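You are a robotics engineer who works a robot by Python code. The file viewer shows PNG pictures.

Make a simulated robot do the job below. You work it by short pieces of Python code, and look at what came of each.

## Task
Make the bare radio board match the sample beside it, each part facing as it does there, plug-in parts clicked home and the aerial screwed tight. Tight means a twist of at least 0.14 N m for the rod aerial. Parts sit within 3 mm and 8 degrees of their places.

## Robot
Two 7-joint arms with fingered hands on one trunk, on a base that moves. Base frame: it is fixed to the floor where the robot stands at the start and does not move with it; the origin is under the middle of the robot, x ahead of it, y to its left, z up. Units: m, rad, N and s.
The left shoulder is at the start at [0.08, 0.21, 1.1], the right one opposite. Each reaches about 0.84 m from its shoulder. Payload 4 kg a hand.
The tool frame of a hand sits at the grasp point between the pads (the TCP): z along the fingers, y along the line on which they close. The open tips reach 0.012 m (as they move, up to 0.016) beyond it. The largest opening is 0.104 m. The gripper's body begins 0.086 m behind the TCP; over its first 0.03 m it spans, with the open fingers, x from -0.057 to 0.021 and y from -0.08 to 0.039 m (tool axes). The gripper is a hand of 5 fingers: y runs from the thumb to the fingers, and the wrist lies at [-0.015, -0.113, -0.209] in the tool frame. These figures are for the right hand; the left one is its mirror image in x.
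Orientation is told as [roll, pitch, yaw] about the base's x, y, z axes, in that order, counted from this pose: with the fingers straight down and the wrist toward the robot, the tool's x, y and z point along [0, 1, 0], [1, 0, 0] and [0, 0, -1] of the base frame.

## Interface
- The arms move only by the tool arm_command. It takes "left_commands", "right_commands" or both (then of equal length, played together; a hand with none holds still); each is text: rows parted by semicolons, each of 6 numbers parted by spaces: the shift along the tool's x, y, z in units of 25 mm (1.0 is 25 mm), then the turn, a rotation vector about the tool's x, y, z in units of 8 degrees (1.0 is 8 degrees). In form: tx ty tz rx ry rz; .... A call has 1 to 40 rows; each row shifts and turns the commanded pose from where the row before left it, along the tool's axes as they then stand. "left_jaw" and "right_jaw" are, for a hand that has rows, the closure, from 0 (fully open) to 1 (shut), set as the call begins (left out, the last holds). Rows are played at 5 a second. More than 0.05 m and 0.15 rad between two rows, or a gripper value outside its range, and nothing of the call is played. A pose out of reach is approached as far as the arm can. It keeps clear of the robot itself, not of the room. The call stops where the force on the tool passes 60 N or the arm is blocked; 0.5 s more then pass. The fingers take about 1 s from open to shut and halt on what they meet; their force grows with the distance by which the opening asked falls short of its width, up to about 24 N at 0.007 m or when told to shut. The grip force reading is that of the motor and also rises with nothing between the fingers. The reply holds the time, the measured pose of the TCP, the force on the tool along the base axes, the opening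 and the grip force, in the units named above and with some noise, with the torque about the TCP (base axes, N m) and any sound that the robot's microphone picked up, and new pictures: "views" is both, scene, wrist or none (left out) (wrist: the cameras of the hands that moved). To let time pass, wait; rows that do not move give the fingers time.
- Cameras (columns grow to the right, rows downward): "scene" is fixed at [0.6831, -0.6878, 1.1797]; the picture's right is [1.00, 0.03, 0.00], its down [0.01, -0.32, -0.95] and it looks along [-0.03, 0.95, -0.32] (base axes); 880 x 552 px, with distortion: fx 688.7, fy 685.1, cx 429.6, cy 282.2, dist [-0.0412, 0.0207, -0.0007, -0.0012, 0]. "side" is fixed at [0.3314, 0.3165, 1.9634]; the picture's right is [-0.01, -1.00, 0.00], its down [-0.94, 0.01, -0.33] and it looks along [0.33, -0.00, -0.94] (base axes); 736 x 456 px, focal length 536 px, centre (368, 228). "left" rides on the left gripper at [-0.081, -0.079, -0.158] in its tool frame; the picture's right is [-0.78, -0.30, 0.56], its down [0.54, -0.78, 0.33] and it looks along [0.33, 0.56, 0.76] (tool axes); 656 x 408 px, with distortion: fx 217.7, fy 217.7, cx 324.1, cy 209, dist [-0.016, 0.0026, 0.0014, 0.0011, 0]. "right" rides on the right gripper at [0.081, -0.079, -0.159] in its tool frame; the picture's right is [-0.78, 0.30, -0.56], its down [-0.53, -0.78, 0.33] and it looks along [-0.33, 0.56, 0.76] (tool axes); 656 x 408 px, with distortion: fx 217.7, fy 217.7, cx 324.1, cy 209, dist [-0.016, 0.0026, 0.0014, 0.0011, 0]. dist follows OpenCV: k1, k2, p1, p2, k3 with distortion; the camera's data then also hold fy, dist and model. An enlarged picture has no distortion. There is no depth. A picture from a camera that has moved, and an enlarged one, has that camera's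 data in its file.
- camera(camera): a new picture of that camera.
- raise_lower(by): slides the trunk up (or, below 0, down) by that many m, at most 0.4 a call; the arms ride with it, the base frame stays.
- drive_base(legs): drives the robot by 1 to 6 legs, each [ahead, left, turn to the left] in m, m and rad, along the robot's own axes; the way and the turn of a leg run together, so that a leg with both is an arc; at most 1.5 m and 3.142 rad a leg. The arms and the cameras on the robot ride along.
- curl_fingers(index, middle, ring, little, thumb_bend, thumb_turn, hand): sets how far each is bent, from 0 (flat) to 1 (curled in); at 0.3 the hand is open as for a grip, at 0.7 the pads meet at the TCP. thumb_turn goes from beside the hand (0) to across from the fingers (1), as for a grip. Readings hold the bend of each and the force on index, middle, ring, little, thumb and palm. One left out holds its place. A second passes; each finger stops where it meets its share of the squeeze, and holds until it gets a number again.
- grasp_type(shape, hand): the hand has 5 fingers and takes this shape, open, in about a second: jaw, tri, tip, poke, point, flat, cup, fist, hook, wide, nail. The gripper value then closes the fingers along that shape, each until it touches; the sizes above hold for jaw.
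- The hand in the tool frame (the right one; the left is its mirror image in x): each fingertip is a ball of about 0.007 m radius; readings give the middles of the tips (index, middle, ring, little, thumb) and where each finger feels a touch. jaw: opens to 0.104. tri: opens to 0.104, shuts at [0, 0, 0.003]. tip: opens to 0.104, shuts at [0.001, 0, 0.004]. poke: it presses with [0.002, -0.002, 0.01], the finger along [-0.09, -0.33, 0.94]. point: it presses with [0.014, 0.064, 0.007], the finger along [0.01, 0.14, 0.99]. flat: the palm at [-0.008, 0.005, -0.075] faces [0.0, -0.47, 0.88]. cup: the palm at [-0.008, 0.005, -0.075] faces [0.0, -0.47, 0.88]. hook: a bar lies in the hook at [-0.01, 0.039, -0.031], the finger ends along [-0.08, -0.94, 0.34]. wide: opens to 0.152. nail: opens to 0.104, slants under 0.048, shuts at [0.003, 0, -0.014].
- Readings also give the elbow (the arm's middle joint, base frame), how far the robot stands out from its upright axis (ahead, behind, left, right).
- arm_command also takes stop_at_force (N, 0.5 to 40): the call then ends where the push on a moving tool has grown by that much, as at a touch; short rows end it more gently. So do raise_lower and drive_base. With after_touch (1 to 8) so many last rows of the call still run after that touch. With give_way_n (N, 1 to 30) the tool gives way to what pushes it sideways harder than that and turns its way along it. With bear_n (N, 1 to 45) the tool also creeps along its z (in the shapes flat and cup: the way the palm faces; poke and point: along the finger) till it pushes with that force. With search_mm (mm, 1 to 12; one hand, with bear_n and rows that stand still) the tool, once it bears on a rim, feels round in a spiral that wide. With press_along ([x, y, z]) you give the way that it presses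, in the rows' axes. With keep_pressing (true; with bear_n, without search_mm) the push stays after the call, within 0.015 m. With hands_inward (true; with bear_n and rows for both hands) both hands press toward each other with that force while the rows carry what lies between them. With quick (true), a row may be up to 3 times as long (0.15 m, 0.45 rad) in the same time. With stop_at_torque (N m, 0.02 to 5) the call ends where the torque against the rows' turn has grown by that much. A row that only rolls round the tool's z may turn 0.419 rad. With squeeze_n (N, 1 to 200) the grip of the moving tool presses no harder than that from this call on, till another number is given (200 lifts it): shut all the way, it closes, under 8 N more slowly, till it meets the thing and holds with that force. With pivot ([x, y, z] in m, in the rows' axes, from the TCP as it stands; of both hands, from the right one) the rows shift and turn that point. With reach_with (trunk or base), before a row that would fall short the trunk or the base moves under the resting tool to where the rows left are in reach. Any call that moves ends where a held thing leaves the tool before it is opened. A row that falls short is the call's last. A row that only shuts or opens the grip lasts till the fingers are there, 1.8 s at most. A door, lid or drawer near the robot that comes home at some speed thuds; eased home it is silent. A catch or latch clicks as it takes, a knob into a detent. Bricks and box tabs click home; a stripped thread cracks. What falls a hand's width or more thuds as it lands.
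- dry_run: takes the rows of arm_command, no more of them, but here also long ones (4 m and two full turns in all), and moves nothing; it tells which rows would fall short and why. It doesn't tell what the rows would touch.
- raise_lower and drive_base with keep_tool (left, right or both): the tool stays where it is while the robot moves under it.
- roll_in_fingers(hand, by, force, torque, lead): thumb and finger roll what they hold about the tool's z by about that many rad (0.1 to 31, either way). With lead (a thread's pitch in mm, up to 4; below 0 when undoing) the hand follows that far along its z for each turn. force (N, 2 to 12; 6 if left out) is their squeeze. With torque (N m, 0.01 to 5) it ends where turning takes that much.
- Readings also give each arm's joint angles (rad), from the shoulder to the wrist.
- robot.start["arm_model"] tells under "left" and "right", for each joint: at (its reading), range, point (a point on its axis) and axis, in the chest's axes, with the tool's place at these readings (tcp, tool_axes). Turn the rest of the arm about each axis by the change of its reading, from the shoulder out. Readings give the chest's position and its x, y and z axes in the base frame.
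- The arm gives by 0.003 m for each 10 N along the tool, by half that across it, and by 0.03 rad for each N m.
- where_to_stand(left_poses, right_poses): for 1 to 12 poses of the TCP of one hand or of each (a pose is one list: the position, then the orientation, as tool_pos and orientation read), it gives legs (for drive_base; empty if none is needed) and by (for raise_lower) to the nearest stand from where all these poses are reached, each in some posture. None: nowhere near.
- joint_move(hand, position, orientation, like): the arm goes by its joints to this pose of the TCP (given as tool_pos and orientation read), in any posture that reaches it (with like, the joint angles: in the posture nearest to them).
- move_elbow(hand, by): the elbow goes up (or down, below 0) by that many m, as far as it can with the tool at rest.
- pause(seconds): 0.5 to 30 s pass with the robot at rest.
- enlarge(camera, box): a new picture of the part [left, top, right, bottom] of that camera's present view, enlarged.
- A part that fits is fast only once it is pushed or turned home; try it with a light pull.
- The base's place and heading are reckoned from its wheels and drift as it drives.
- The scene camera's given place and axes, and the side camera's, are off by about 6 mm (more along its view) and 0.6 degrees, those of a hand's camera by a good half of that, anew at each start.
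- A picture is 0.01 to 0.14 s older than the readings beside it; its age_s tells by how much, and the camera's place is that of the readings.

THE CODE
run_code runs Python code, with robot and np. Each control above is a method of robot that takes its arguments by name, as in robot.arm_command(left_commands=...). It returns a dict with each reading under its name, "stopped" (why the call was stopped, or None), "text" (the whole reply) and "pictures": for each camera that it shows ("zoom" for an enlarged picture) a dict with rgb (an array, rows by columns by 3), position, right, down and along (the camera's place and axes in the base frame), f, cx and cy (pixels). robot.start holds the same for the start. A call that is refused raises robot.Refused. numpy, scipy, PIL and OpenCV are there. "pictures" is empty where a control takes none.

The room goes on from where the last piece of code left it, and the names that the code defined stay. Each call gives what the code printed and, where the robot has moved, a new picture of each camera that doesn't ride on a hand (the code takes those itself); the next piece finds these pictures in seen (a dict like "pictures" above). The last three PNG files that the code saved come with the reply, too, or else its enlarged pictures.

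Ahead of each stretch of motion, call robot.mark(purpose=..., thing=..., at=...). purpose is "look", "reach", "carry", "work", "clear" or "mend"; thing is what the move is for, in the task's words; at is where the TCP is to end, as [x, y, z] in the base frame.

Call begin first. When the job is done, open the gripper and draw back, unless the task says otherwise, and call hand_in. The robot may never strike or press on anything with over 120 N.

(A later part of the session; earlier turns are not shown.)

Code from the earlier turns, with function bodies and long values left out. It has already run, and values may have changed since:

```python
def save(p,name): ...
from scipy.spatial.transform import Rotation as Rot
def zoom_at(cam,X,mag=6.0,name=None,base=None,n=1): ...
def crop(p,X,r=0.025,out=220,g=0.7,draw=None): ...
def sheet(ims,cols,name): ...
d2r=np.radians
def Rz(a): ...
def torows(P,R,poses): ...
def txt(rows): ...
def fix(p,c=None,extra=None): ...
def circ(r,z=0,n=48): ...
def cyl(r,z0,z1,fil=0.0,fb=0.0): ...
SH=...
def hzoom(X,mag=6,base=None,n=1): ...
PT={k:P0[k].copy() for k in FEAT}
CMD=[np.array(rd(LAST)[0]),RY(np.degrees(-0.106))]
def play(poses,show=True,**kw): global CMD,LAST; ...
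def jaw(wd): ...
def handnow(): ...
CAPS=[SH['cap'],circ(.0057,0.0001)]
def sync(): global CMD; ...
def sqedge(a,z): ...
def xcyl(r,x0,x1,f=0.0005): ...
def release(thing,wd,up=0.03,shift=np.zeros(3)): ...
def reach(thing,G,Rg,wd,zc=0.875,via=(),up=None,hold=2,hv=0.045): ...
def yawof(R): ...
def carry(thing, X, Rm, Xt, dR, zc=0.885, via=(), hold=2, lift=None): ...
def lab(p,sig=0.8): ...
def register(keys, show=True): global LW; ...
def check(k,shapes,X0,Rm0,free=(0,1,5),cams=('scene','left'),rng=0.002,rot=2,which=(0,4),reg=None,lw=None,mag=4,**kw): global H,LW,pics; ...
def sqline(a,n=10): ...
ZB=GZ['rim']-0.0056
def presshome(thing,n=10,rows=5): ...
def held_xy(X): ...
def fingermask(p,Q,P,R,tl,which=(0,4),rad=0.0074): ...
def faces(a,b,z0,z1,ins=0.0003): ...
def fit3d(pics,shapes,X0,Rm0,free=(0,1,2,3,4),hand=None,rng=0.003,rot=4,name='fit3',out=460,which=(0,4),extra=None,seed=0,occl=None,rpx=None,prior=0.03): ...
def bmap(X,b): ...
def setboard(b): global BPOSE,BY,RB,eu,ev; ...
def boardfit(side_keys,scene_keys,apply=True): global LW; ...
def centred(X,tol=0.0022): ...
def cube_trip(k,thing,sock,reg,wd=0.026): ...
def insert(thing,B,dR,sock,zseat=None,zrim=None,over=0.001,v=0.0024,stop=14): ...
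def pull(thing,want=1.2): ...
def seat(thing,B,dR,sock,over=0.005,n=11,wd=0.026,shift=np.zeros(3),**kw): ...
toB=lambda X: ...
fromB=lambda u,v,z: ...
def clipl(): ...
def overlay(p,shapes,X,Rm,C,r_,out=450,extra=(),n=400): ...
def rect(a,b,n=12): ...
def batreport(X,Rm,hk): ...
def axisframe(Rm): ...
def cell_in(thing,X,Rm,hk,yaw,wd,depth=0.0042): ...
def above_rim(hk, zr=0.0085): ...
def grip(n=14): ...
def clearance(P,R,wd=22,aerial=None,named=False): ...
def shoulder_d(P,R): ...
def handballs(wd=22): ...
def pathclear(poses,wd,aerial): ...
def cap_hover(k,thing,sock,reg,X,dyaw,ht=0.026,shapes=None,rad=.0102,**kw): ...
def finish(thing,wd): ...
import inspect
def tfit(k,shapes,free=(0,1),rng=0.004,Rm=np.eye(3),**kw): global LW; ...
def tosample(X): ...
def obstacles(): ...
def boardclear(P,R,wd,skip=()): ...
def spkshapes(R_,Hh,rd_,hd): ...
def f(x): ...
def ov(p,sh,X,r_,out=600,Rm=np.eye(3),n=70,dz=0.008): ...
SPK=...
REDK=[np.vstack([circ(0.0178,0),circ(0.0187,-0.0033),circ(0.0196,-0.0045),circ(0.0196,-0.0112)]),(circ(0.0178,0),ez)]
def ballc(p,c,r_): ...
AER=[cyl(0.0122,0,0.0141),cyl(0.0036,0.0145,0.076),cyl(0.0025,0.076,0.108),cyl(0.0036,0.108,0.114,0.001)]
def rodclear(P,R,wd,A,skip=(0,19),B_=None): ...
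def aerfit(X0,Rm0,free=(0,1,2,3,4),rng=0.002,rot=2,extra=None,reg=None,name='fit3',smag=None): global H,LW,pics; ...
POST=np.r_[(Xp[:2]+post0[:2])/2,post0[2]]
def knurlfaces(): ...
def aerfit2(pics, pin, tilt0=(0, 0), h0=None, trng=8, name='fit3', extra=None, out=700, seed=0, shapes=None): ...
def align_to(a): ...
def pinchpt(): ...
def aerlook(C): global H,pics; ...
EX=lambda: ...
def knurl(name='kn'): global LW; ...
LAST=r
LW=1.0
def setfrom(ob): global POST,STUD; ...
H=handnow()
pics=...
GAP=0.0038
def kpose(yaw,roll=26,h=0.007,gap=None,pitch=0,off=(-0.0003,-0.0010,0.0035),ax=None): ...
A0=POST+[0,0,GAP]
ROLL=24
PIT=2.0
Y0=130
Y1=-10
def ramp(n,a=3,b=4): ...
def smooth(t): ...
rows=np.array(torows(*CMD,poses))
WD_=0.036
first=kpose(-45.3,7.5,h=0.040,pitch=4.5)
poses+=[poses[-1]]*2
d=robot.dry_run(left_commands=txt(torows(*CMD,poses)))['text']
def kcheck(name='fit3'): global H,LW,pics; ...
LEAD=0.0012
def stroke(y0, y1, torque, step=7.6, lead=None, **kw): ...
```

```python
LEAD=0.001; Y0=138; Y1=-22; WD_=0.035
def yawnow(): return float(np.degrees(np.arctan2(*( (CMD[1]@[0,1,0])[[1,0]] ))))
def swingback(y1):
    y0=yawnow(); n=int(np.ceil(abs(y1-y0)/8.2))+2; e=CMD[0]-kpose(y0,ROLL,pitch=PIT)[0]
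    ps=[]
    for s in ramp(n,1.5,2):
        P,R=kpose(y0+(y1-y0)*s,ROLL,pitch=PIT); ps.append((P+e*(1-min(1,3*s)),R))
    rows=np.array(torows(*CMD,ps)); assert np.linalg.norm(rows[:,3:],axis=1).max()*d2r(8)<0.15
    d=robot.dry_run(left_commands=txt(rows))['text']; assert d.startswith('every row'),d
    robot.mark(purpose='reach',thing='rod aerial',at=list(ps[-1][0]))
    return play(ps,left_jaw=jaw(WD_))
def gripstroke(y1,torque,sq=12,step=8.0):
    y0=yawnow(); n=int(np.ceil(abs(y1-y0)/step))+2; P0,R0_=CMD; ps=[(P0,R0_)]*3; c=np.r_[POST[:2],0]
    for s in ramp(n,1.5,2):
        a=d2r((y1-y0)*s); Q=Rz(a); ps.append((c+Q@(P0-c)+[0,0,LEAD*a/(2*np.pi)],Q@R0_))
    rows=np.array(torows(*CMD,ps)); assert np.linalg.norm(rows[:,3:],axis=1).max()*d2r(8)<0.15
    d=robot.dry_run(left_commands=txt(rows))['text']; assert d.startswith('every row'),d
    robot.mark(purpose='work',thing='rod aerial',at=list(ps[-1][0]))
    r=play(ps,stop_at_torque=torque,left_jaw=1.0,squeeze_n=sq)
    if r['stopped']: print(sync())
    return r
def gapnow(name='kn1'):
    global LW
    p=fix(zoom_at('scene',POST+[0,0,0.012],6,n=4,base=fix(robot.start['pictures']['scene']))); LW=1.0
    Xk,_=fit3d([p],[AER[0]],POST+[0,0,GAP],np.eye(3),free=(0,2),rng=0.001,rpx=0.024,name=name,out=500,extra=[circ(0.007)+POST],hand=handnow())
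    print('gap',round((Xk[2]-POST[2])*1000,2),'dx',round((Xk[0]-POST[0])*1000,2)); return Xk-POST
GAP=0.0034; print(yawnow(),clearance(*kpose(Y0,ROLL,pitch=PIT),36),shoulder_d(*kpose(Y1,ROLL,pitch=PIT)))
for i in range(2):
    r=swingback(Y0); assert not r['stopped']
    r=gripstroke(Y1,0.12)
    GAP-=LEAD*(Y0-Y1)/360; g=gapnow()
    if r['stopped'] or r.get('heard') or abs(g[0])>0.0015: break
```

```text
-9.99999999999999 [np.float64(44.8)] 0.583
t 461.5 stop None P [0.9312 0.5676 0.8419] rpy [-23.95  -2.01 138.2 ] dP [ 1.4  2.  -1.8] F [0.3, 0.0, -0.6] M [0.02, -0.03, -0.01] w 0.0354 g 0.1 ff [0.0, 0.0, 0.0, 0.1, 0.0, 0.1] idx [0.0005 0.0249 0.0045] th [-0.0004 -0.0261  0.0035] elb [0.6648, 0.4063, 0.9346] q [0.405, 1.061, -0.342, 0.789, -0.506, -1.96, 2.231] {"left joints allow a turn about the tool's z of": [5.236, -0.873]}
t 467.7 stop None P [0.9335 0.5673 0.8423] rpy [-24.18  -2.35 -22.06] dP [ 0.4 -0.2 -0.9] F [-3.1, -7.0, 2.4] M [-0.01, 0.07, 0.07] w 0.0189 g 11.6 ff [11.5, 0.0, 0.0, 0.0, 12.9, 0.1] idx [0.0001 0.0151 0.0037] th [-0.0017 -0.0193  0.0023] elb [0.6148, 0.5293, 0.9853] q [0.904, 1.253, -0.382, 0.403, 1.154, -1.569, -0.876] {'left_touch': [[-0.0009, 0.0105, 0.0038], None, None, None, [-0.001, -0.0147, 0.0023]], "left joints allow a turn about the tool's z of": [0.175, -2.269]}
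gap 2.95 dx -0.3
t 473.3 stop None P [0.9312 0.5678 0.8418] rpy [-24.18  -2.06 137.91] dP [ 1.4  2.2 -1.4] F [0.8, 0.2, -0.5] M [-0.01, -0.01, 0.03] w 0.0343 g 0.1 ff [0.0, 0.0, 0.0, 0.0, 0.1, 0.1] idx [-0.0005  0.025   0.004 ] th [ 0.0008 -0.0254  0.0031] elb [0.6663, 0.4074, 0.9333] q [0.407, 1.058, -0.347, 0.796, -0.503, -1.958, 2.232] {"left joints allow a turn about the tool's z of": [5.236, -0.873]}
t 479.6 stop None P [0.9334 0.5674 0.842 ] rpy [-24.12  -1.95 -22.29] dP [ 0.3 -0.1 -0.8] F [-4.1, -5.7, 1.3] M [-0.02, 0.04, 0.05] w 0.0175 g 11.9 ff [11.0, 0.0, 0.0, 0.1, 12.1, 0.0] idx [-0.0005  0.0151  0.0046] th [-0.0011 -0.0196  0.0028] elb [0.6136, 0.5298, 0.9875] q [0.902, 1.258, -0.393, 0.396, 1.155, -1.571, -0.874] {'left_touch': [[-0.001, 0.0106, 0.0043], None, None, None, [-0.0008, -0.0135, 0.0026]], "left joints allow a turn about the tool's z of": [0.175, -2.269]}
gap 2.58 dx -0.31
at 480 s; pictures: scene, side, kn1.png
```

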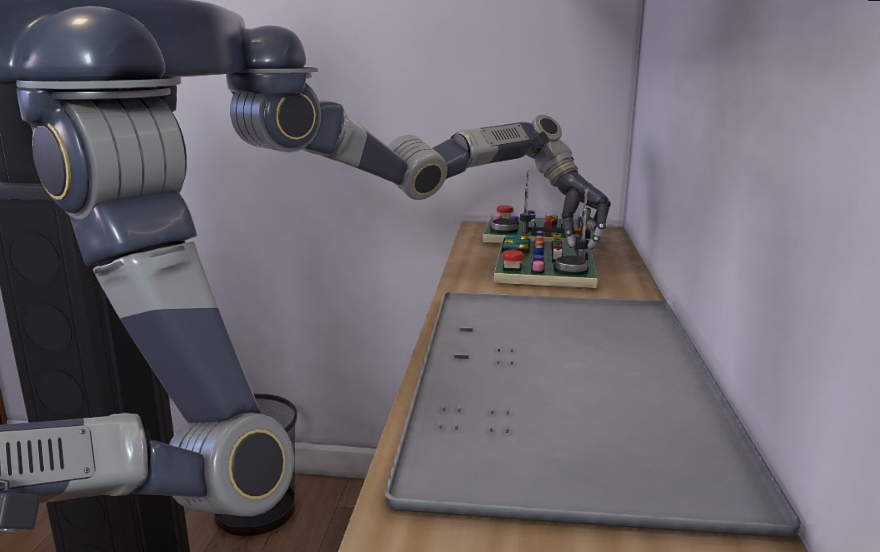

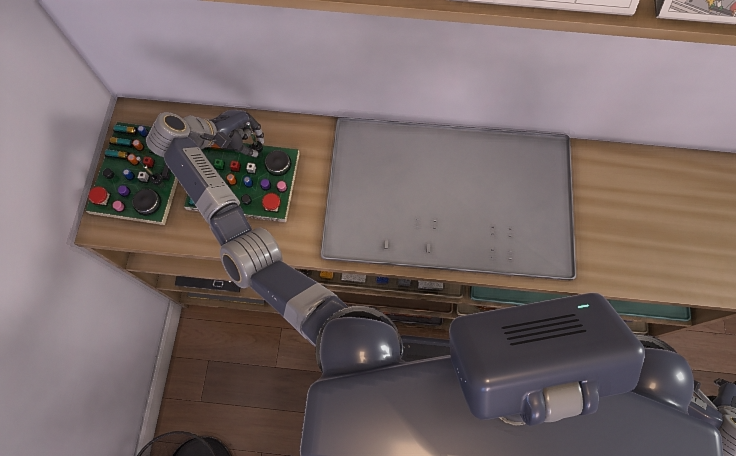

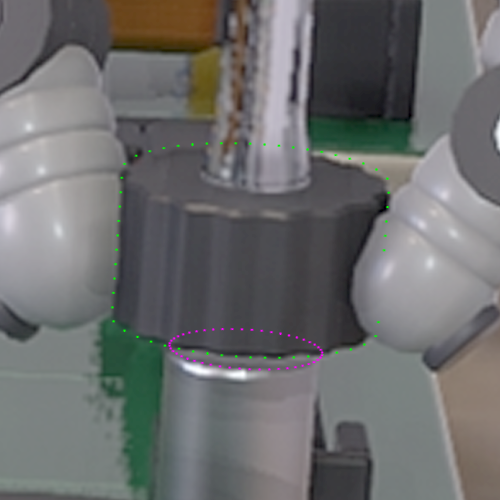

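```python
def boardnow():
    global LW
    p=fix(zoom_at('side',[0.87,0.575,0.81],6,n=3,base=fix(robot.start['pictures']['side']))); ob={}
    for sock,shp,h,lw_ in (('r6',[SH['can']],0.0183,.3),('r5',[SH['can']],0.0183,.3),('tun',REDK,0.0302,.3),('spkS',SPK,0.020,1.),('r4',CAPS,0.0256,.3)):
        LW=lw_; ob[sock],_=fit3d([p],shp,np.r_[PT[sock][:2],ZB+h],np.eye(3),free=(0,1),rng=0.002,name=None)
    LW=1.0; old=POST.copy(); setfrom(ob); print('post moved',np.round((POST-old)*1000,2))
boardnow(); kcheck()
```

```text
board [-3.65 -2.67] -1.85 res [-0.25  0.03 -0.15 -0.06 -0.02 -0.03  0.33  0.09  0.12 -0.04]
post [0.9317 0.5663 0.8302]
post moved [0.01 0.02 0.  ]
knurl middle in tool [ 0.4 -0.5  1.8] hand-cmd [-0.9 -1.1 -1.3]
at 480 s; pictures: fit3.png
```

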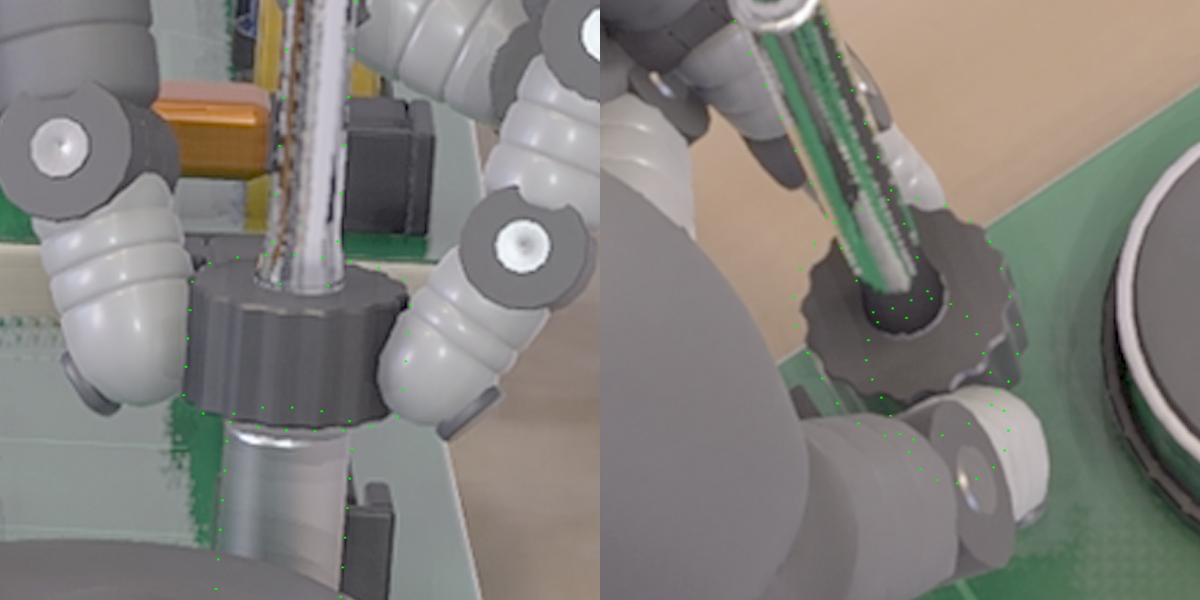

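```python
COMP=np.array([-0.0012,-0.0017,0.0008]); Y0=137; Y1=-19
def swingback(y1,comp=None):
    comp=COMP if comp is None else comp
    y0=yawnow(); n=int(np.ceil(abs(y1-y0)/8.2))+2; e=CMD[0]-kpose(y0,ROLL,pitch=PIT)[0]; ps=[]
    for s in ramp(n,1.5,2):
        P,R=kpose(y0+(y1-y0)*s,ROLL,pitch=PIT); ps.append((P+e*(1-min(1,3*s))+comp*s,R))
    rows=np.array(torows(*CMD,ps)); assert np.linalg.norm(rows[:,3:],axis=1).max()*d2r(8)<0.15
    d=robot.dry_run(left_commands=txt(rows))['text']; assert d.startswith('every row'),d
    robot.mark(purpose='reach',thing='rod aerial',at=list(ps[-1][0]))
    return play(ps,left_jaw=jaw(WD_))
def gripstroke(y1,torque,sq=12,step=8.0,nz=3):
    y0=yawnow(); n=int(np.ceil(abs(y1-y0)/step))+2; ps=[tuple(CMD)]*nz; e=CMD[0]-kpose(y0,ROLL,pitch=PIT)[0]
    for s in ramp(n,1.5,2):
        y=y0+(y1-y0)*s; P,R=kpose(y,ROLL,pitch=PIT); ps.append((P+e*(1-min(1,(y0-y)/20))+[0,0,LEAD*(y-y0)/360],R))
    rows=np.array(torows(*CMD,ps)); assert np.linalg.norm(rows[:,3:],axis=1).max()*d2r(8)<0.15
    d=robot.dry_run(left_commands=txt(rows))['text']; assert d.startswith('every row'),d
    robot.mark(purpose='work',thing='rod aerial',at=list(ps[-1][0]))
    r=play(ps,stop_at_torque=torque,left_jaw=1.0,squeeze_n=sq)
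    if r['stopped']: print(sync())
    return r
print(GAP)
for i in range(2):
    r=swingback(Y0); assert not r['stopped']
    r=gripstroke(Y1,0.12)
    GAP-=LEAD*(Y0-yawnow())/360; g=gapnow()
    if r['stopped'] or r.get('heard') or abs(g[0])>0.0015 or np.linalg.norm(r['left_wrist_force'])>6: break
```

```text
0.002511111111111111
t 485.1 stop None P [0.9291 0.5649 0.8412] rpy [-23.89  -2.35 136.99] dP [ 0.5  0.9 -2.4] F [-0.6, -1.5, -0.5] M [0.01, -0.01, 0.04] w 0.0334 g 0.0 ff [0.0, 0.1, 0.0, 0.1, 0.0, 0.0] idx [0.0003 0.0256 0.0041] th [ 0.     -0.0258  0.0029] elb [0.6621, 0.4081, 0.9297] q [0.415, 1.047, -0.365, 0.819, -0.494, -1.965, 2.215] {"left joints allow a turn about the tool's z of": [5.236, -0.873]}
t 491.3 stop None P [0.9337 0.5685 0.8405] rpy [-23.84  -1.89 -19.14] dP [ 0.7  0.9 -1.8] F [-1.4, -2.0, 2.1] M [-0.01, -0.01, 0.01] w 0.018 g 11.4 ff [12.3, 0.1, 0.1, 0.1, 12.3, 0.0] idx [-0.0006  0.0153  0.0037] th [-0.0033 -0.0194  0.0035] elb [0.6069, 0.5311, 0.9776] q [0.925, 1.218, -0.401, 0.485, 1.152, -1.55, -0.801] {'left_touch': [[-0.0019, 0.0109, 0.0045], None, None, None, [-0.002, -0.0139, 0.0027]], "left joints allow a turn about the tool's z of": [0.175, -2.269]}
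gap 2.01 dx -0.48
t 496.1 stop None P [0.93   0.5656 0.8417] rpy [-24.06  -2.12 137.28] dP [ 1.4  1.6 -1.4] F [0.1, 0.4, -1.2] M [-0.02, 0.03, -0.02] w 0.0331 g 0.1 ff [0.0, 0.1, 0.0, 0.0, 0.1, 0.1] idx [0.0001 0.0252 0.0032] th [-0.0003 -0.026   0.0038] elb [0.6622, 0.4077, 0.932] q [0.417, 1.049, -0.37, 0.819, -0.487, -1.965, 2.224] {"left joints allow a turn about the tool's z of": [5.236, -0.873]}
t 502.1 stop None P [0.9339 0.5694 0.84  ] rpy [-24.12  -1.78 -18.96] dP [ 0.9  1.8 -1.9] F [-2.4, -3.3, 2.7] M [-0.02, 0.03, 0.04] w 0.019 g 12.0 ff [11.7, 0.0, 0.0, 0.1, 12.9, 0.0] idx [0.0007 0.0155 0.0032] th [-0.0015 -0.0178  0.0031] elb [0.6055, 0.5313, 0.9758] q [0.929, 1.218, -0.41, 0.485, 1.159, -1.55, -0.796] {'left_touch': [[-0.0009, 0.0124, 0.0034], None, None, None, [-0.001, -0.012, 0.003]], "left joints allow a turn about the tool's z of": [0.175, -2.269]}
gap 1.56 dx -0.32
at 502 s; pictures: scene, side, kn1.png
```

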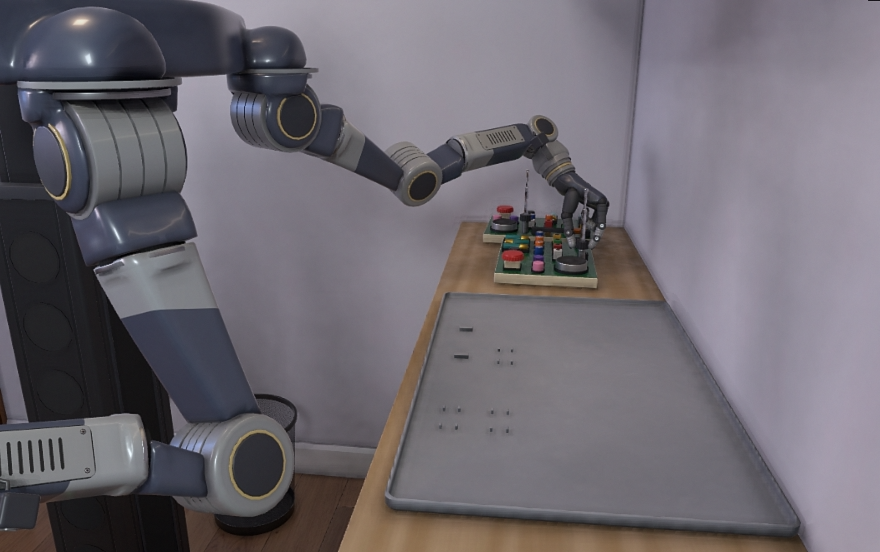

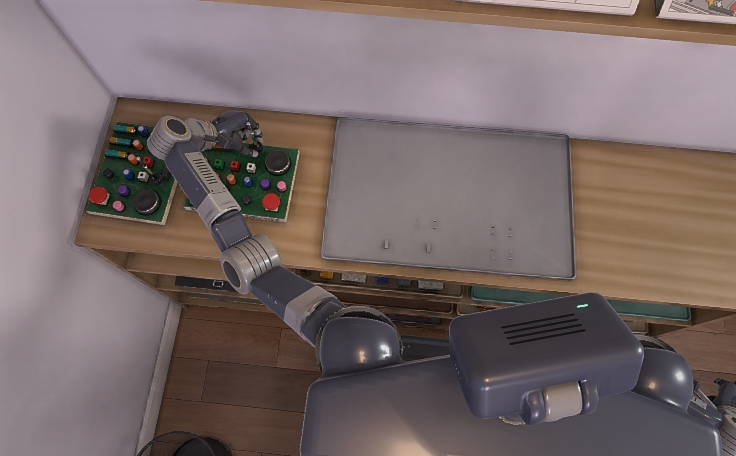

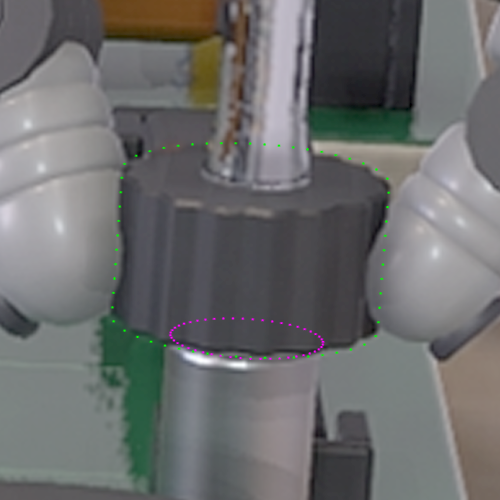

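```python
COMP=np.array([-0.0016,-0.0022,0.0008])
for i in range(3):
    r=swingback(Y0); assert not r['stopped']
    r=gripstroke(Y1,0.11)
    GAP-=LEAD*(Y0-yawnow())/360; g=gapnow()
    if r['stopped'] or r.get('heard') or abs(g[0])>0.0015 or np.linalg.norm(r['left_wrist_force'])>7 or g[2]<0.0005: break
```

```text
t 507.3 stop None P [0.9291 0.565  0.8422] rpy [-23.84  -1.89 137.22] dP [ 0.9  1.5 -0.5] F [-0.4, 0.4, 1.1] M [0.01, 0.0, 0.01] w 0.0355 g 0.2 ff [0.0, 0.0, 0.0, 0.1, 0.1, 0.0] idx [0.0004 0.0248 0.0046] th [ 0.0008 -0.0259  0.0029] elb [0.6614, 0.4098, 0.9316] q [0.419, 1.045, -0.372, 0.824, -0.483, -1.967, 2.224] {"left joints allow a turn about the tool's z of": [5.236, -0.873]}
t 513.4 stop None P [0.9336 0.5697 0.8397] rpy [-24.29  -2.12 -18.85] dP [ 0.6  2.1 -1.8] F [-1.9, -2.4, 3.0] M [-0.02, -0.01, -0.03] w 0.0194 g 11.9 ff [10.6, 0.0, 0.1, 0.0, 12.2, 0.0] idx [-0.0006  0.0158  0.0047] th [-0.0004 -0.0183  0.0033] elb [0.6104, 0.5315, 0.9732] q [0.927, 1.216, -0.403, 0.478, 1.159, -1.548, -0.805] {'left_touch': [[0.0005, 0.0123, 0.004], None, None, None, [-0.0014, -0.0132, 0.003]], "left joints allow a turn about the tool's z of": [0.175, -2.269]}
gap 1.33 dx -0.36
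t 518.6 stop None P [0.9281 0.5657 0.8411] rpy [-23.84  -2.29 137.22] dP [-0.1  2.2 -1.2] F [-0.7, 0.4, -0.1] M [-0.02, 0.0, -0.01] w 0.0349 g 0.0 ff [0.0, 0.0, 0.1, 0.0, 0.1, 0.2] idx [-0.0005  0.0244  0.0036] th [ 0.0001 -0.0253  0.0031] elb [0.6607, 0.4105, 0.93] q [0.417, 1.045, -0.37, 0.822, -0.49, -1.967, 2.222] {"left joints allow a turn about the tool's z of": [5.236, -0.873]}
t 524.8 stop None P [0.9326 0.5698 0.8393] rpy [-24.18  -1.83 -18.96] dP [-0.4  2.2 -1.7] F [-0.9, -1.0, 1.5] M [0.0, -0.03, 0.03] w 0.0197 g 11.8 ff [11.9, 0.0, 0.0, 0.0, 11.6, 0.0] idx [-0.0008  0.0148  0.0041] th [-0.0024 -0.019   0.003 ] elb [0.6081, 0.5276, 0.9751] q [0.922, 1.218, -0.387, 0.468, 1.141, -1.548, -0.812] {'left_touch': [[-0.0011, 0.0113, 0.0039], None, None, None, [-0.0021, -0.0126, 0.0031]], "left joints allow a turn about the tool's z of": [0.175, -2.269]}
gap 1.06 dx -0.41
t 529.8 stop None P [0.9286 0.5651 0.8382] rpy [-24.18  -2.18 136.94] dP [ 0.4  1.6 -3.6] F [0.0, -0.4, 0.3] M [-0.01, 0.03, 0.02] w 0.0355 g 0.0 ff [0.1, 0.0, 0.1, 0.0, 0.0, 0.0] idx [-0.0004  0.0253  0.0034] th [ 0.0002 -0.0261  0.0029] elb [0.6609, 0.4145, 0.9273] q [0.428, 1.04, -0.398, 0.827, -0.466, -1.965, 2.234] {"left joints allow a turn about the tool's z of": [5.236, -0.873]}
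t 536.1 stop None P [0.9348 0.5689 0.8375] rpy [-24.12  -1.6  -19.08] dP [ 1.8  1.3 -3.1] F [-1.5, -0.2, 0.8] M [-0.01, 0.0, 0.03] w 0.0214 g 5.3 ff [5.8, 0.0, 0.0, 0.0, 7.0, 0.0] idx [-0.0011  0.0168  0.0037] th [-0.0007 -0.0196  0.0033] elb [0.61, 0.532, 0.9782] q [0.927, 1.222, -0.424, 0.469, 1.171, -1.543, -0.806] {'left_touch': [[-0.001, 0.0107, 0.0027], None, None, None, [-0.0005, -0.0143, 0.0032]], "left joints allow a turn about the tool's z of": [0.175, -2.269]}
gap 0.52 dx -0.42
at 536 s; pictures: scene, side, kn1.png
```

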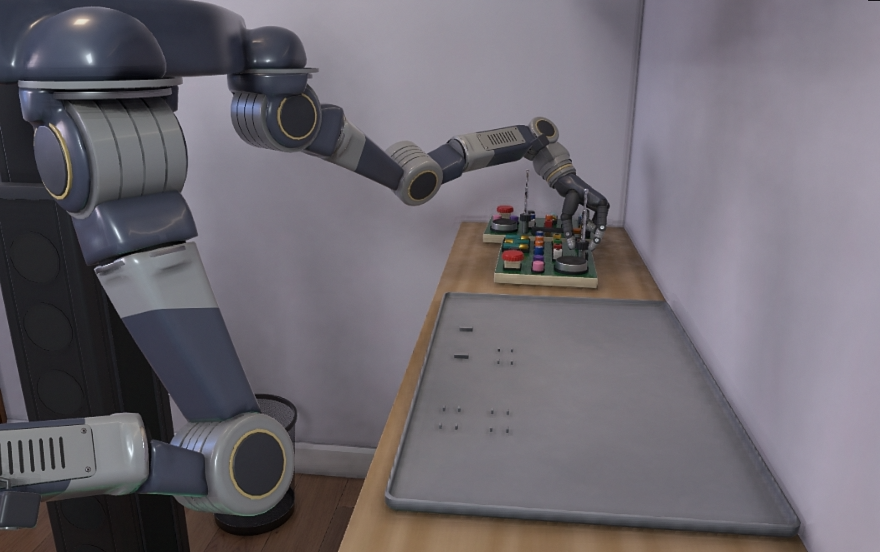

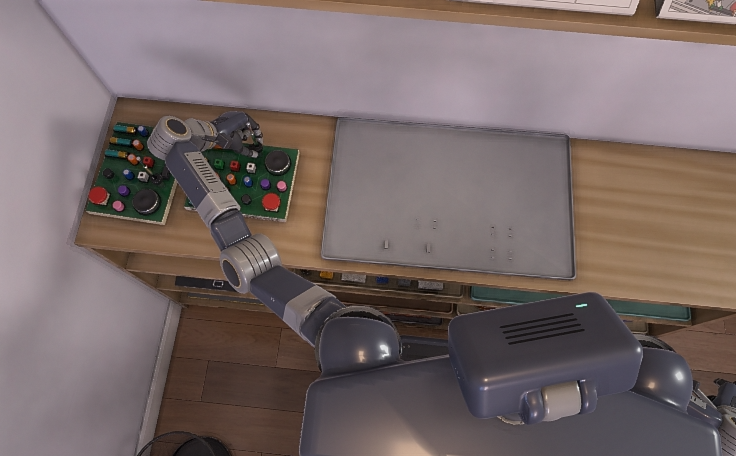

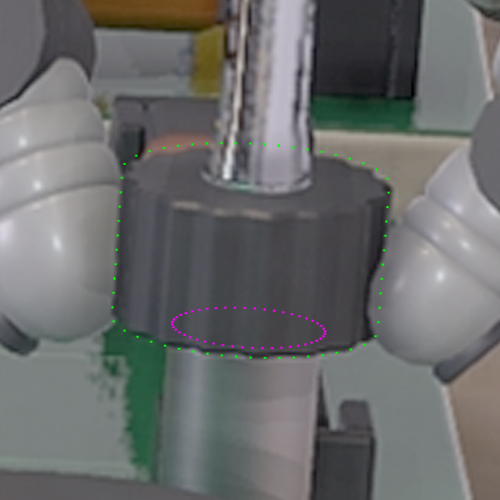

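```python
print('drift',sync()); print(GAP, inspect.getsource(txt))
COMP=np.zeros(3)
r=swingback(Y0); kcheck()
```

```text
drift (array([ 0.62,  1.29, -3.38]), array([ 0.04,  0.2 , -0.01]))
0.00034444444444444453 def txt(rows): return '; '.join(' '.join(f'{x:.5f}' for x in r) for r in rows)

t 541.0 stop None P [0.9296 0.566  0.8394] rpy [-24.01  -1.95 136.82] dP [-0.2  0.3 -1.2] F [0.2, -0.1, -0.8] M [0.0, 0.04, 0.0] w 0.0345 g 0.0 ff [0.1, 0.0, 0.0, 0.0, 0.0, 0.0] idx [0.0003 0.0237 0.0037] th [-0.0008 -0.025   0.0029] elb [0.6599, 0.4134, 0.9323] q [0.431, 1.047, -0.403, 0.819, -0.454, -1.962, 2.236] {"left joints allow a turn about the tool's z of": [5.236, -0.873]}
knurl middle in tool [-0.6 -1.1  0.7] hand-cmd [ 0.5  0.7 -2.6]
at 541 s; pictures: scene, side, fit3.png
```

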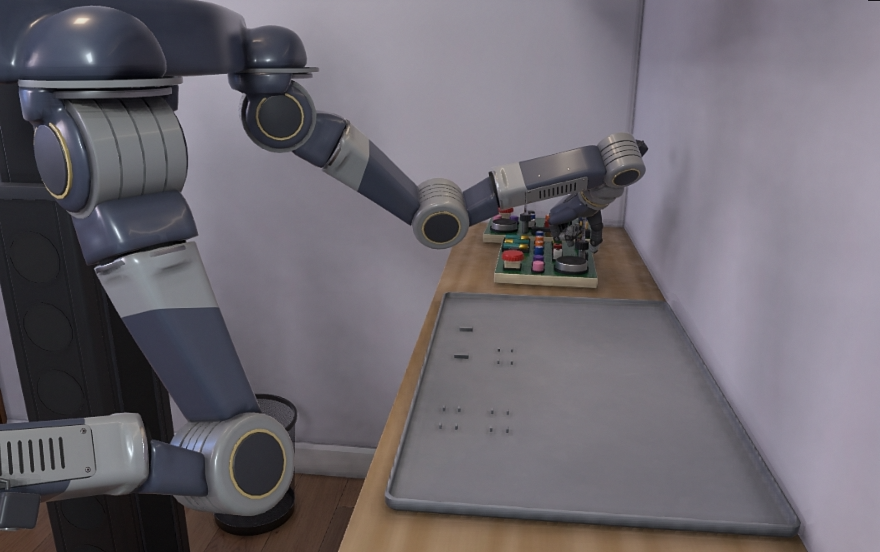

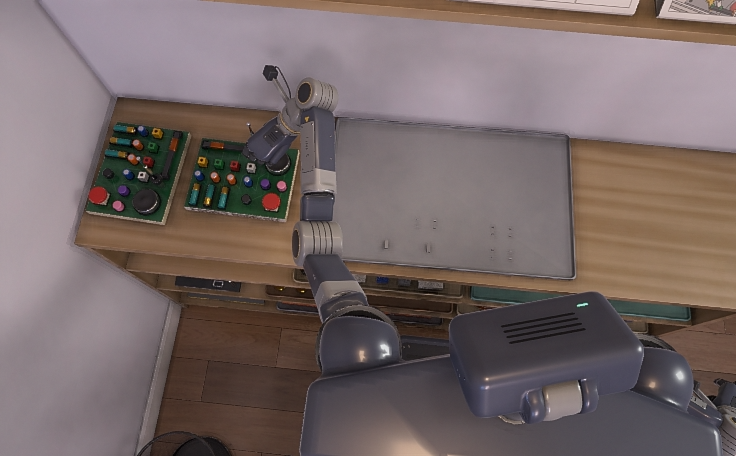

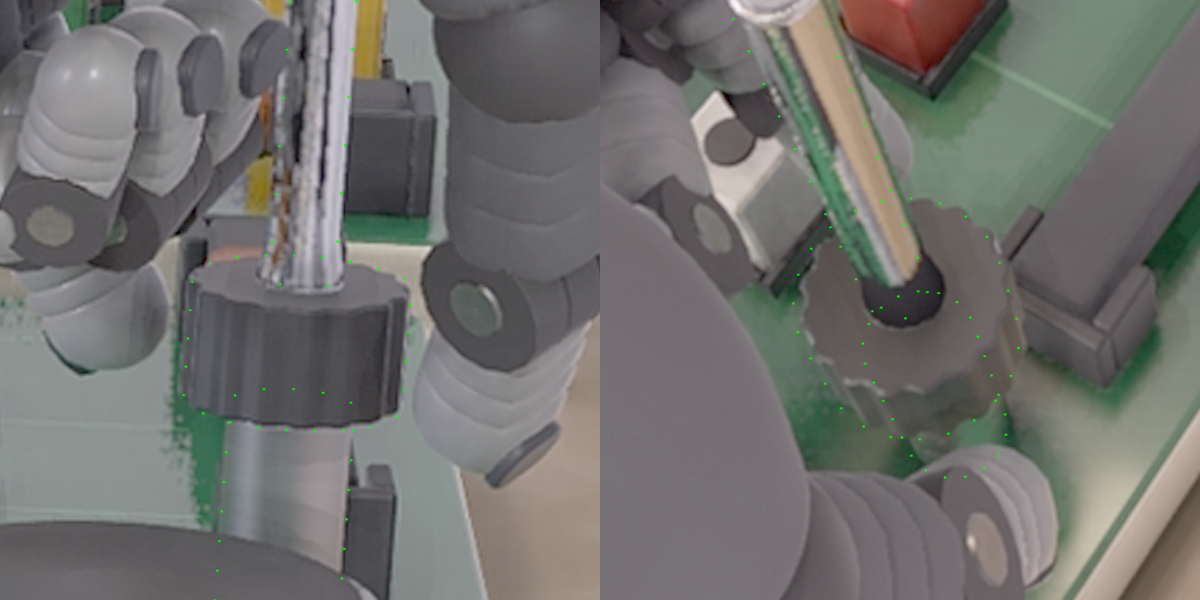

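```python
DZ=np.array([0,0,0.0024])
def gripstroke2(y1,torque,sq,step,nz=3,shift=np.zeros(3),close=True):
    y0=yawnow(); n=int(np.ceil(abs(y1-y0)/step))+2; P0=CMD[0]+shift; ps=[(P0,CMD[1])]*nz; e=P0-kpose(y0,ROLL,pitch=PIT)[0]-DZ
    for s in ramp(n,1.5,2):
        y=y0+(y1-y0)*s; P,R=kpose(y,ROLL,pitch=PIT); ps.append((P+DZ+e*(1-min(1,(y0-y)/40))+[0,0,LEAD*(y-y0)/360],R))
    rows=np.array(torows(*CMD,ps)); assert np.linalg.norm(rows[:,3:],axis=1).max()*d2r(8)<0.15 and len(ps)<=40
    d=robot.dry_run(left_commands=txt(rows))['text']; assert d.startswith('every row'),d
    robot.mark(purpose='work',thing='rod aerial',at=list(ps[-1][0]))
    r=play(ps,stop_at_torque=torque,squeeze_n=sq,**(dict(left_jaw=1.0) if close else {}))
    print(sync(),'yaw',yawnow())
    return r
xh=Rz(d2r(Y0))@[0,1,0]
r=gripstroke2(Y1,0.08,11,5.0,shift=DZ+0.0006*xh)
GAP=max(0,GAP-LEAD*(Y0-yawnow())/360); g=gapnow()
```

```text
t 547.2 stop stopped in row 28 (left hand): the torque grew by the amount asked; the commanded pose is now the measured one P [0.9326 0.5679 0.8412] rpy [-24.18  -2.06  25.15] dP [0. 0. 0.] F [-1.6, -0.3, -0.3] M [0.04, 0.0, 0.04] w 0.017 g 10.6 ff [9.9, 0.0, 0.1, 0.1, 11.7, 0.0] idx [-0.0008  0.0151  0.0036] th [-0.002  -0.0188  0.0033] elb [0.5362, 0.5017, 0.8788] q [1.07, 0.822, -0.494, 1.274, 0.74, -1.292, 0.166] {'left_touch': [[0.0003, 0.0117, 0.0042], None, None, None, [-0.0008, -0.0138, 0.0028]], "left joints allow a turn about the tool's z of": [1.396, -2.094], 'stopped in row 28 (left hand)': 'the torque grew by the amount asked; the commanded pose is now the measured one'}
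(array([-1.02,  0.28,  0.82]), array([ 0.06, -0.17, -0.09])) yaw 25.068071441183957
gap 0.12 dx -0.12
at 547 s; pictures: scene, side, kn1.png
```

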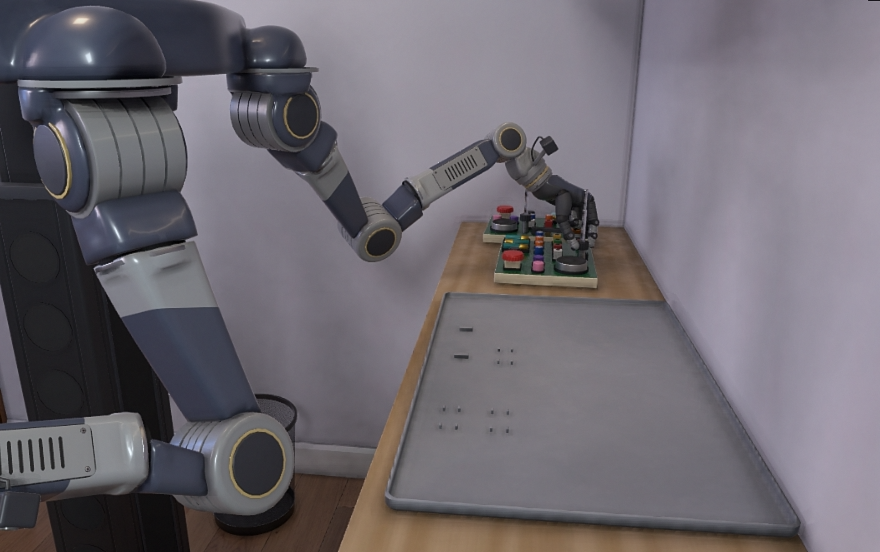

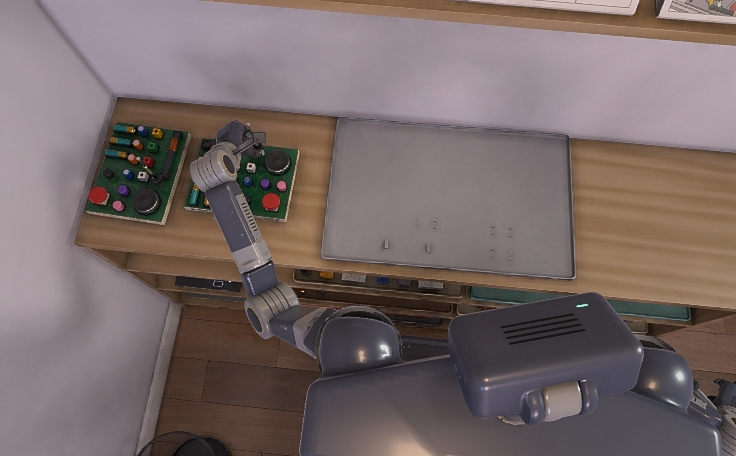

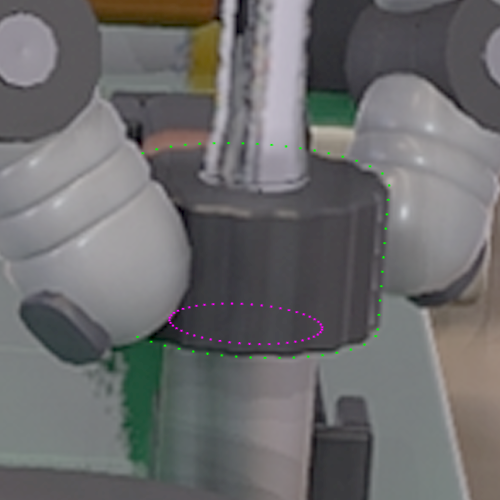

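```python
def tighten(deg,step,torque,sq):
    P0,R0_=CMD; c=np.r_[POST[:2],0]; n=int(np.ceil(deg/step)); ps=[(P0,R0_)]
    for i in range(1,n+1):
        Q=Rz(-d2r(deg*i/n)); ps.append((c+Q@(P0-c),Q@R0_))
    d=robot.dry_run(left_commands=txt(torows(*CMD,ps)))['text']; assert d.startswith('every row'),d
    robot.mark(purpose='work',thing='rod aerial',at=list(ps[-1][0]))
    r=play(ps,stop_at_torque=torque,squeeze_n=sq); print(sync(),'yaw',yawnow()); return r
def flutes():
    # the knurl's outline seen from the hand, for its turn
    return hzoom(POST+[0,0,0.012],4,n=3)
fl0=flutes(); sc0=zoom_at('scene',POST+[0,0,0.012],6,n=3,base=fix(robot.start['pictures']['scene']))
r=tighten(30,1.5,0.17,17)
fl1=flutes(); sc1=zoom_at('scene',POST+[0,0,0.012],6,n=3,base=fix(robot.start['pictures']['scene']))
sheet([crop(fix(p),POST+[0,0,0.01],0.024,450)[0] for p in (fl0,fl1,sc0,sc1)],2,'tight')
```

```text
t 552.3 stop None P [0.9316 0.5664 0.8415] rpy [-24.69  -2.46  -5.16] dP [-0.9 -1.6 -0.5] F [1.9, -4.6, 0.6] M [-0.3, -0.03, -0.06] w 0.0117 g 16.5 ff [16.6, 8.4, 0.0, 0.0, 0.0, 0.0] idx [-0.001   0.0054  0.0006] th [-0.0057 -0.003  -0.0011] elb [0.5753, 0.5305, 0.9311] q [1.012, 1.045, -0.435, 0.831, 1.105, -1.456, -0.482] {'left_touch': [[0.0004, 0.004, -0.0012], [0.0034, 0.0031, -0.0356], None, None, None], "left joints allow a turn about the tool's z of": [0.524, -2.094]}
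(array([-0.99,  0.01,  0.05]), array([-0.  , -0.08, -0.02])) yaw -4.947736338032519
at 552 s; pictures: scene, side, tight.png
```

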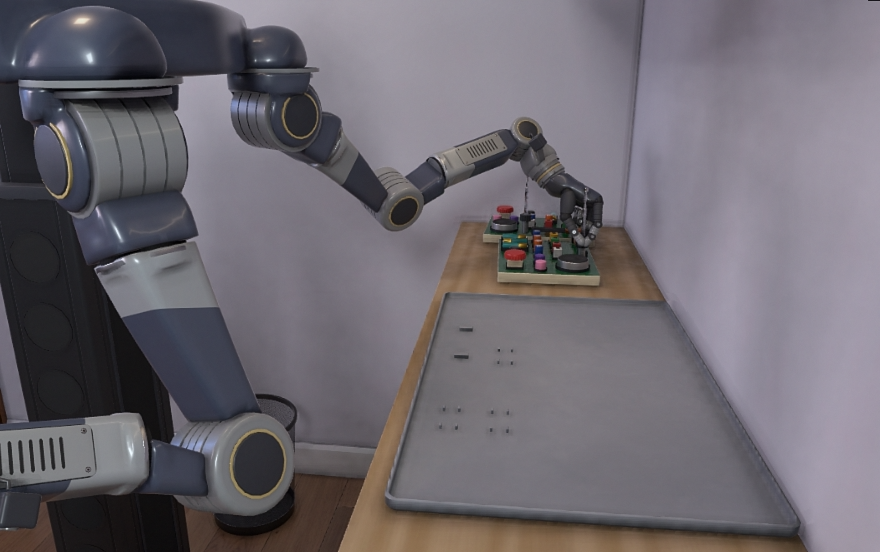

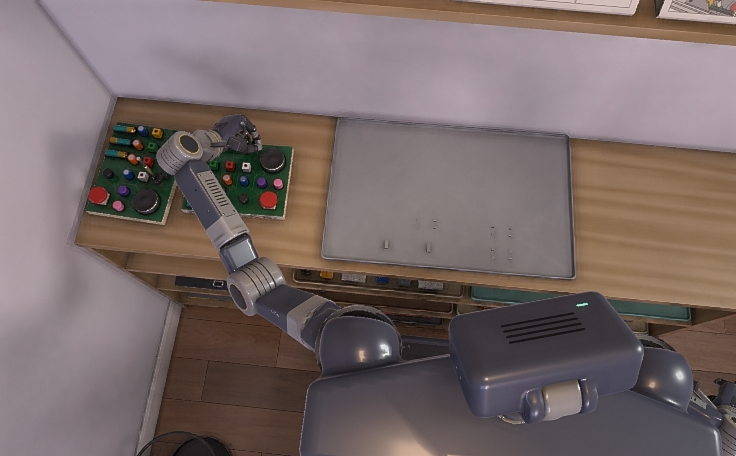

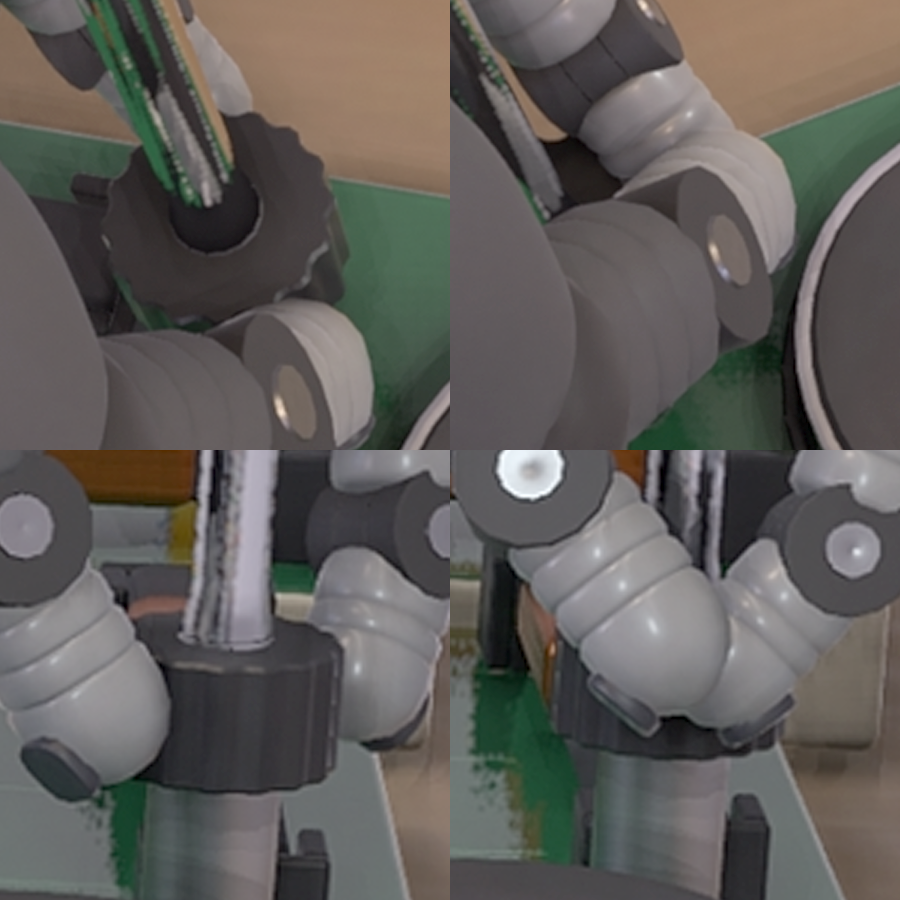

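```python
print(LAST['text'][:700])
za=zoom_at('side',[0.875,0.70,0.80],3.2,n=3); zb=zoom_at('scene',[0.885,0.58,0.85],4.5,n=3)
save(za,'a.png'); save(zb,'b.png')
p=fix(zoom_at('side',[0.87,0.585,0.81],6,n=3,base=fix(robot.start['pictures']['side']))); ob={}
for sock,shp,h,lw_ in (('r6',[SH['can']],0.0183,.3),('r5',[SH['can']],0.0183,.3),('tun',REDK,0.0302,.3),('spkS',SPK,0.020,1.),('r4',CAPS,0.0256,.3)):
    LW=lw_; ob[sock],_=fit3d([p],shp,np.r_[PT[sock][:2]+[0.004,0.010],ZB+h],np.eye(3),free=(0,1),rng=0.008,name=None); print(sock,np.round((ob[sock]-PT[sock])[:2]*1000,1))
LW=1.0
zc_=hzoom(POST+[0,0.01,0.04],2,n=2); save(zc_,'c.png')
```

```text
clock: 552.3
left_tool_pos: [0.9316, 0.5664, 0.8415]
left_orientation: [-0.431, -0.043, -0.09]
left_wrist_force: [1.9, -4.6, 0.6]
left_moment: [-0.3, -0.03, -0.06]
left_width: 0.0117
left_grip_force: 16.5
left_shape: tip
left_bend: [0.71, 1.0, 1.0, 1.0, 0.67, 1.0]
left_finger forces: [16.6, 8.4, 0.0, 0.0, 0.0, 0.0]
left_fingertips: [[-0.001, 0.0054, 0.0006], [0.0095, -0.0024, -0.0587], [0.0248, -0.0057, -0.0653], [0.0366, -0.0048, -0.0695], [-0.0057, -0.003, -0.0011]]
left_touch: [[0.0004, 0.004, -0.0012], [0.0034, 0.0031, -0.0356], -, -, -]
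left_joint angles: [1.012, 1.045, -0.435, 0.831, 1.105, -1.456, -0.482]
left_elbow: [0.5753, 0.5305, 0.9311]
right_tool_pos: [0.3654, -0.4319, 0.7192]
r
r6 [6.1 8.5]
r5 [3.8 8.9]
tun [4.8 6. ]
spkS [ 4.7 11.9]
r4 [1.2 9.1]
at 552 s; pictures: a.png, b.png, c.png
```

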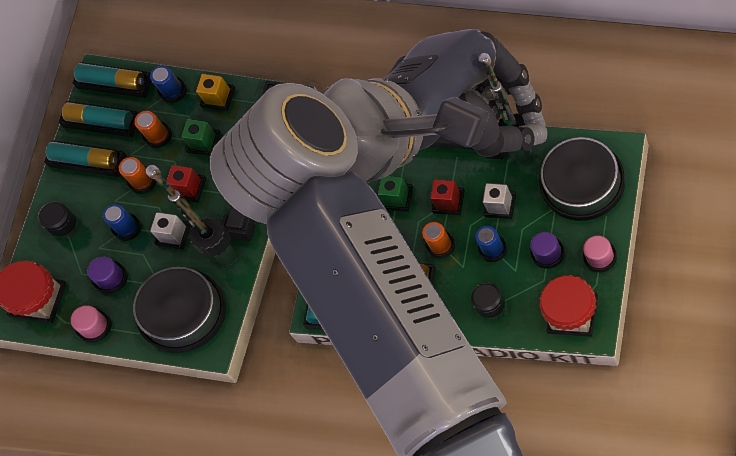

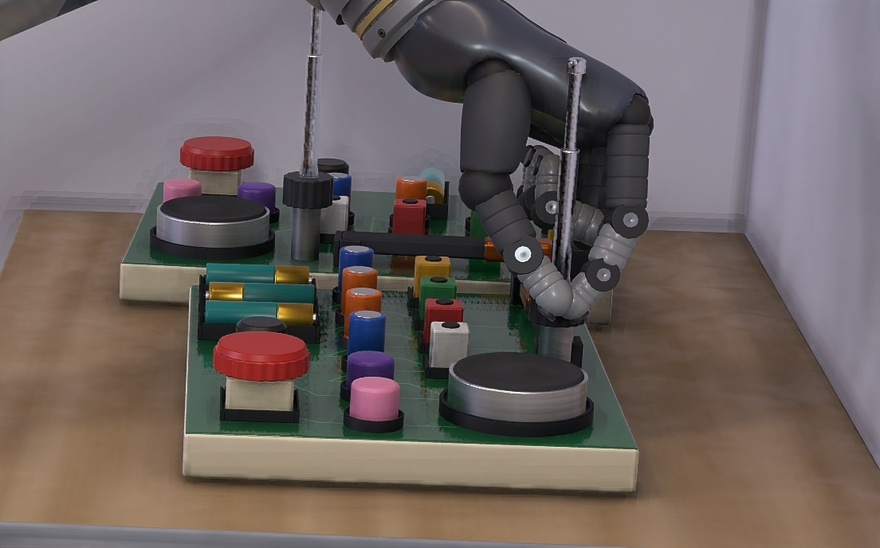

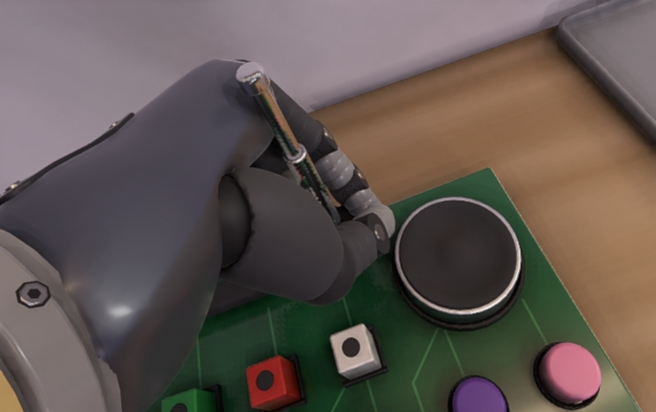

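```python
setfrom(ob); GAP=0.0001
def corners(Pm,O):
    return [O+Pm@np.array([u,v,0])*1e-3 for u,v in CORN]
y=yawnow(); P,R=kpose(y,ROLL,h=0.017,pitch=PIT); P=P+DZ
print('shift',np.round((P-CMD[0])*1000,1),'rod in tool now',np.round(CMD[1].T@(POST+[0,0,0.007]-CMD[0])*1000,1))
robot.mark(purpose='mend',thing='rod aerial',at=list(P))
xh=Rz(d2r(y))@[0,1,0]
ps=[(CMD[0]+0.001*xh,CMD[1]),(CMD[0]+0.004*xh,CMD[1]),(CMD[0]+0.009*xh+[0,0,0.002],R),((P+CMD[0]+0.009*xh)/2+[0,0,0.003],R),(P,R)]
r=play(ps,left_jaw=jaw(0.05))
boardnow(); g=gapnow(); kcheck()
```

```text
board [-3.16  6.95] 1.37 res [-0.24  0.01 -0.18 -0.07 -0.01 -0.02  0.33  0.12  0.13 -0.03]
post [0.9341 0.5797 0.8302]
shift [ 3.6 13.4 10.7] rod in tool now [12.9  1.4 -0.4]
t 555.5 stop None P [0.936  0.5826 0.8525] rpy [-24.06  -1.78  -4.87] dP [ 0.8  1.2 -0.3] F [0.6, -0.6, -0.2] M [-0.02, 0.0, 0.04] w 0.0506 g 0.1 ff [0.0, 0.0, 0.1, 0.1, 0.1, 0.0] idx [-0.0004  0.0318  0.0045] th [-0.0007 -0.0325  0.0033] elb [0.5824, 0.5321, 0.9476] q [1.004, 1.108, -0.426, 0.752, 1.101, -1.464, -0.503] {"left joints allow a turn about the tool's z of": [0.524, -2.094]}
Traceback (most recent call last):
  File "code175", line 10, in <module>
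    boardnow(); g=gapnow(); kcheck()
    ~~~~~~~~^^
  File "code168", line 3, in boardnow
    p=fix(zoom_at('side',[0.87,0.575,0.81],6,n=3,base=fix(robot.start['pictures']['side']))); ob={}
                                                      ~~~^^^^^^^^^^^^^^^^^^^^^^^^^^^^^^^^^
  File "code24", line 13, in fix
    c=CORR[camname(p)] if c is None else c
           ~~~~~~~^^^
  File "code24", line 8, in camname
    if np.allclose(x,ps['position'],atol=1e-3): return 'side'
                     ~~^^^^^^^^^^^^
TypeError: list indices must be integers or slices, not str
at 555 s; pictures: scene, side
```

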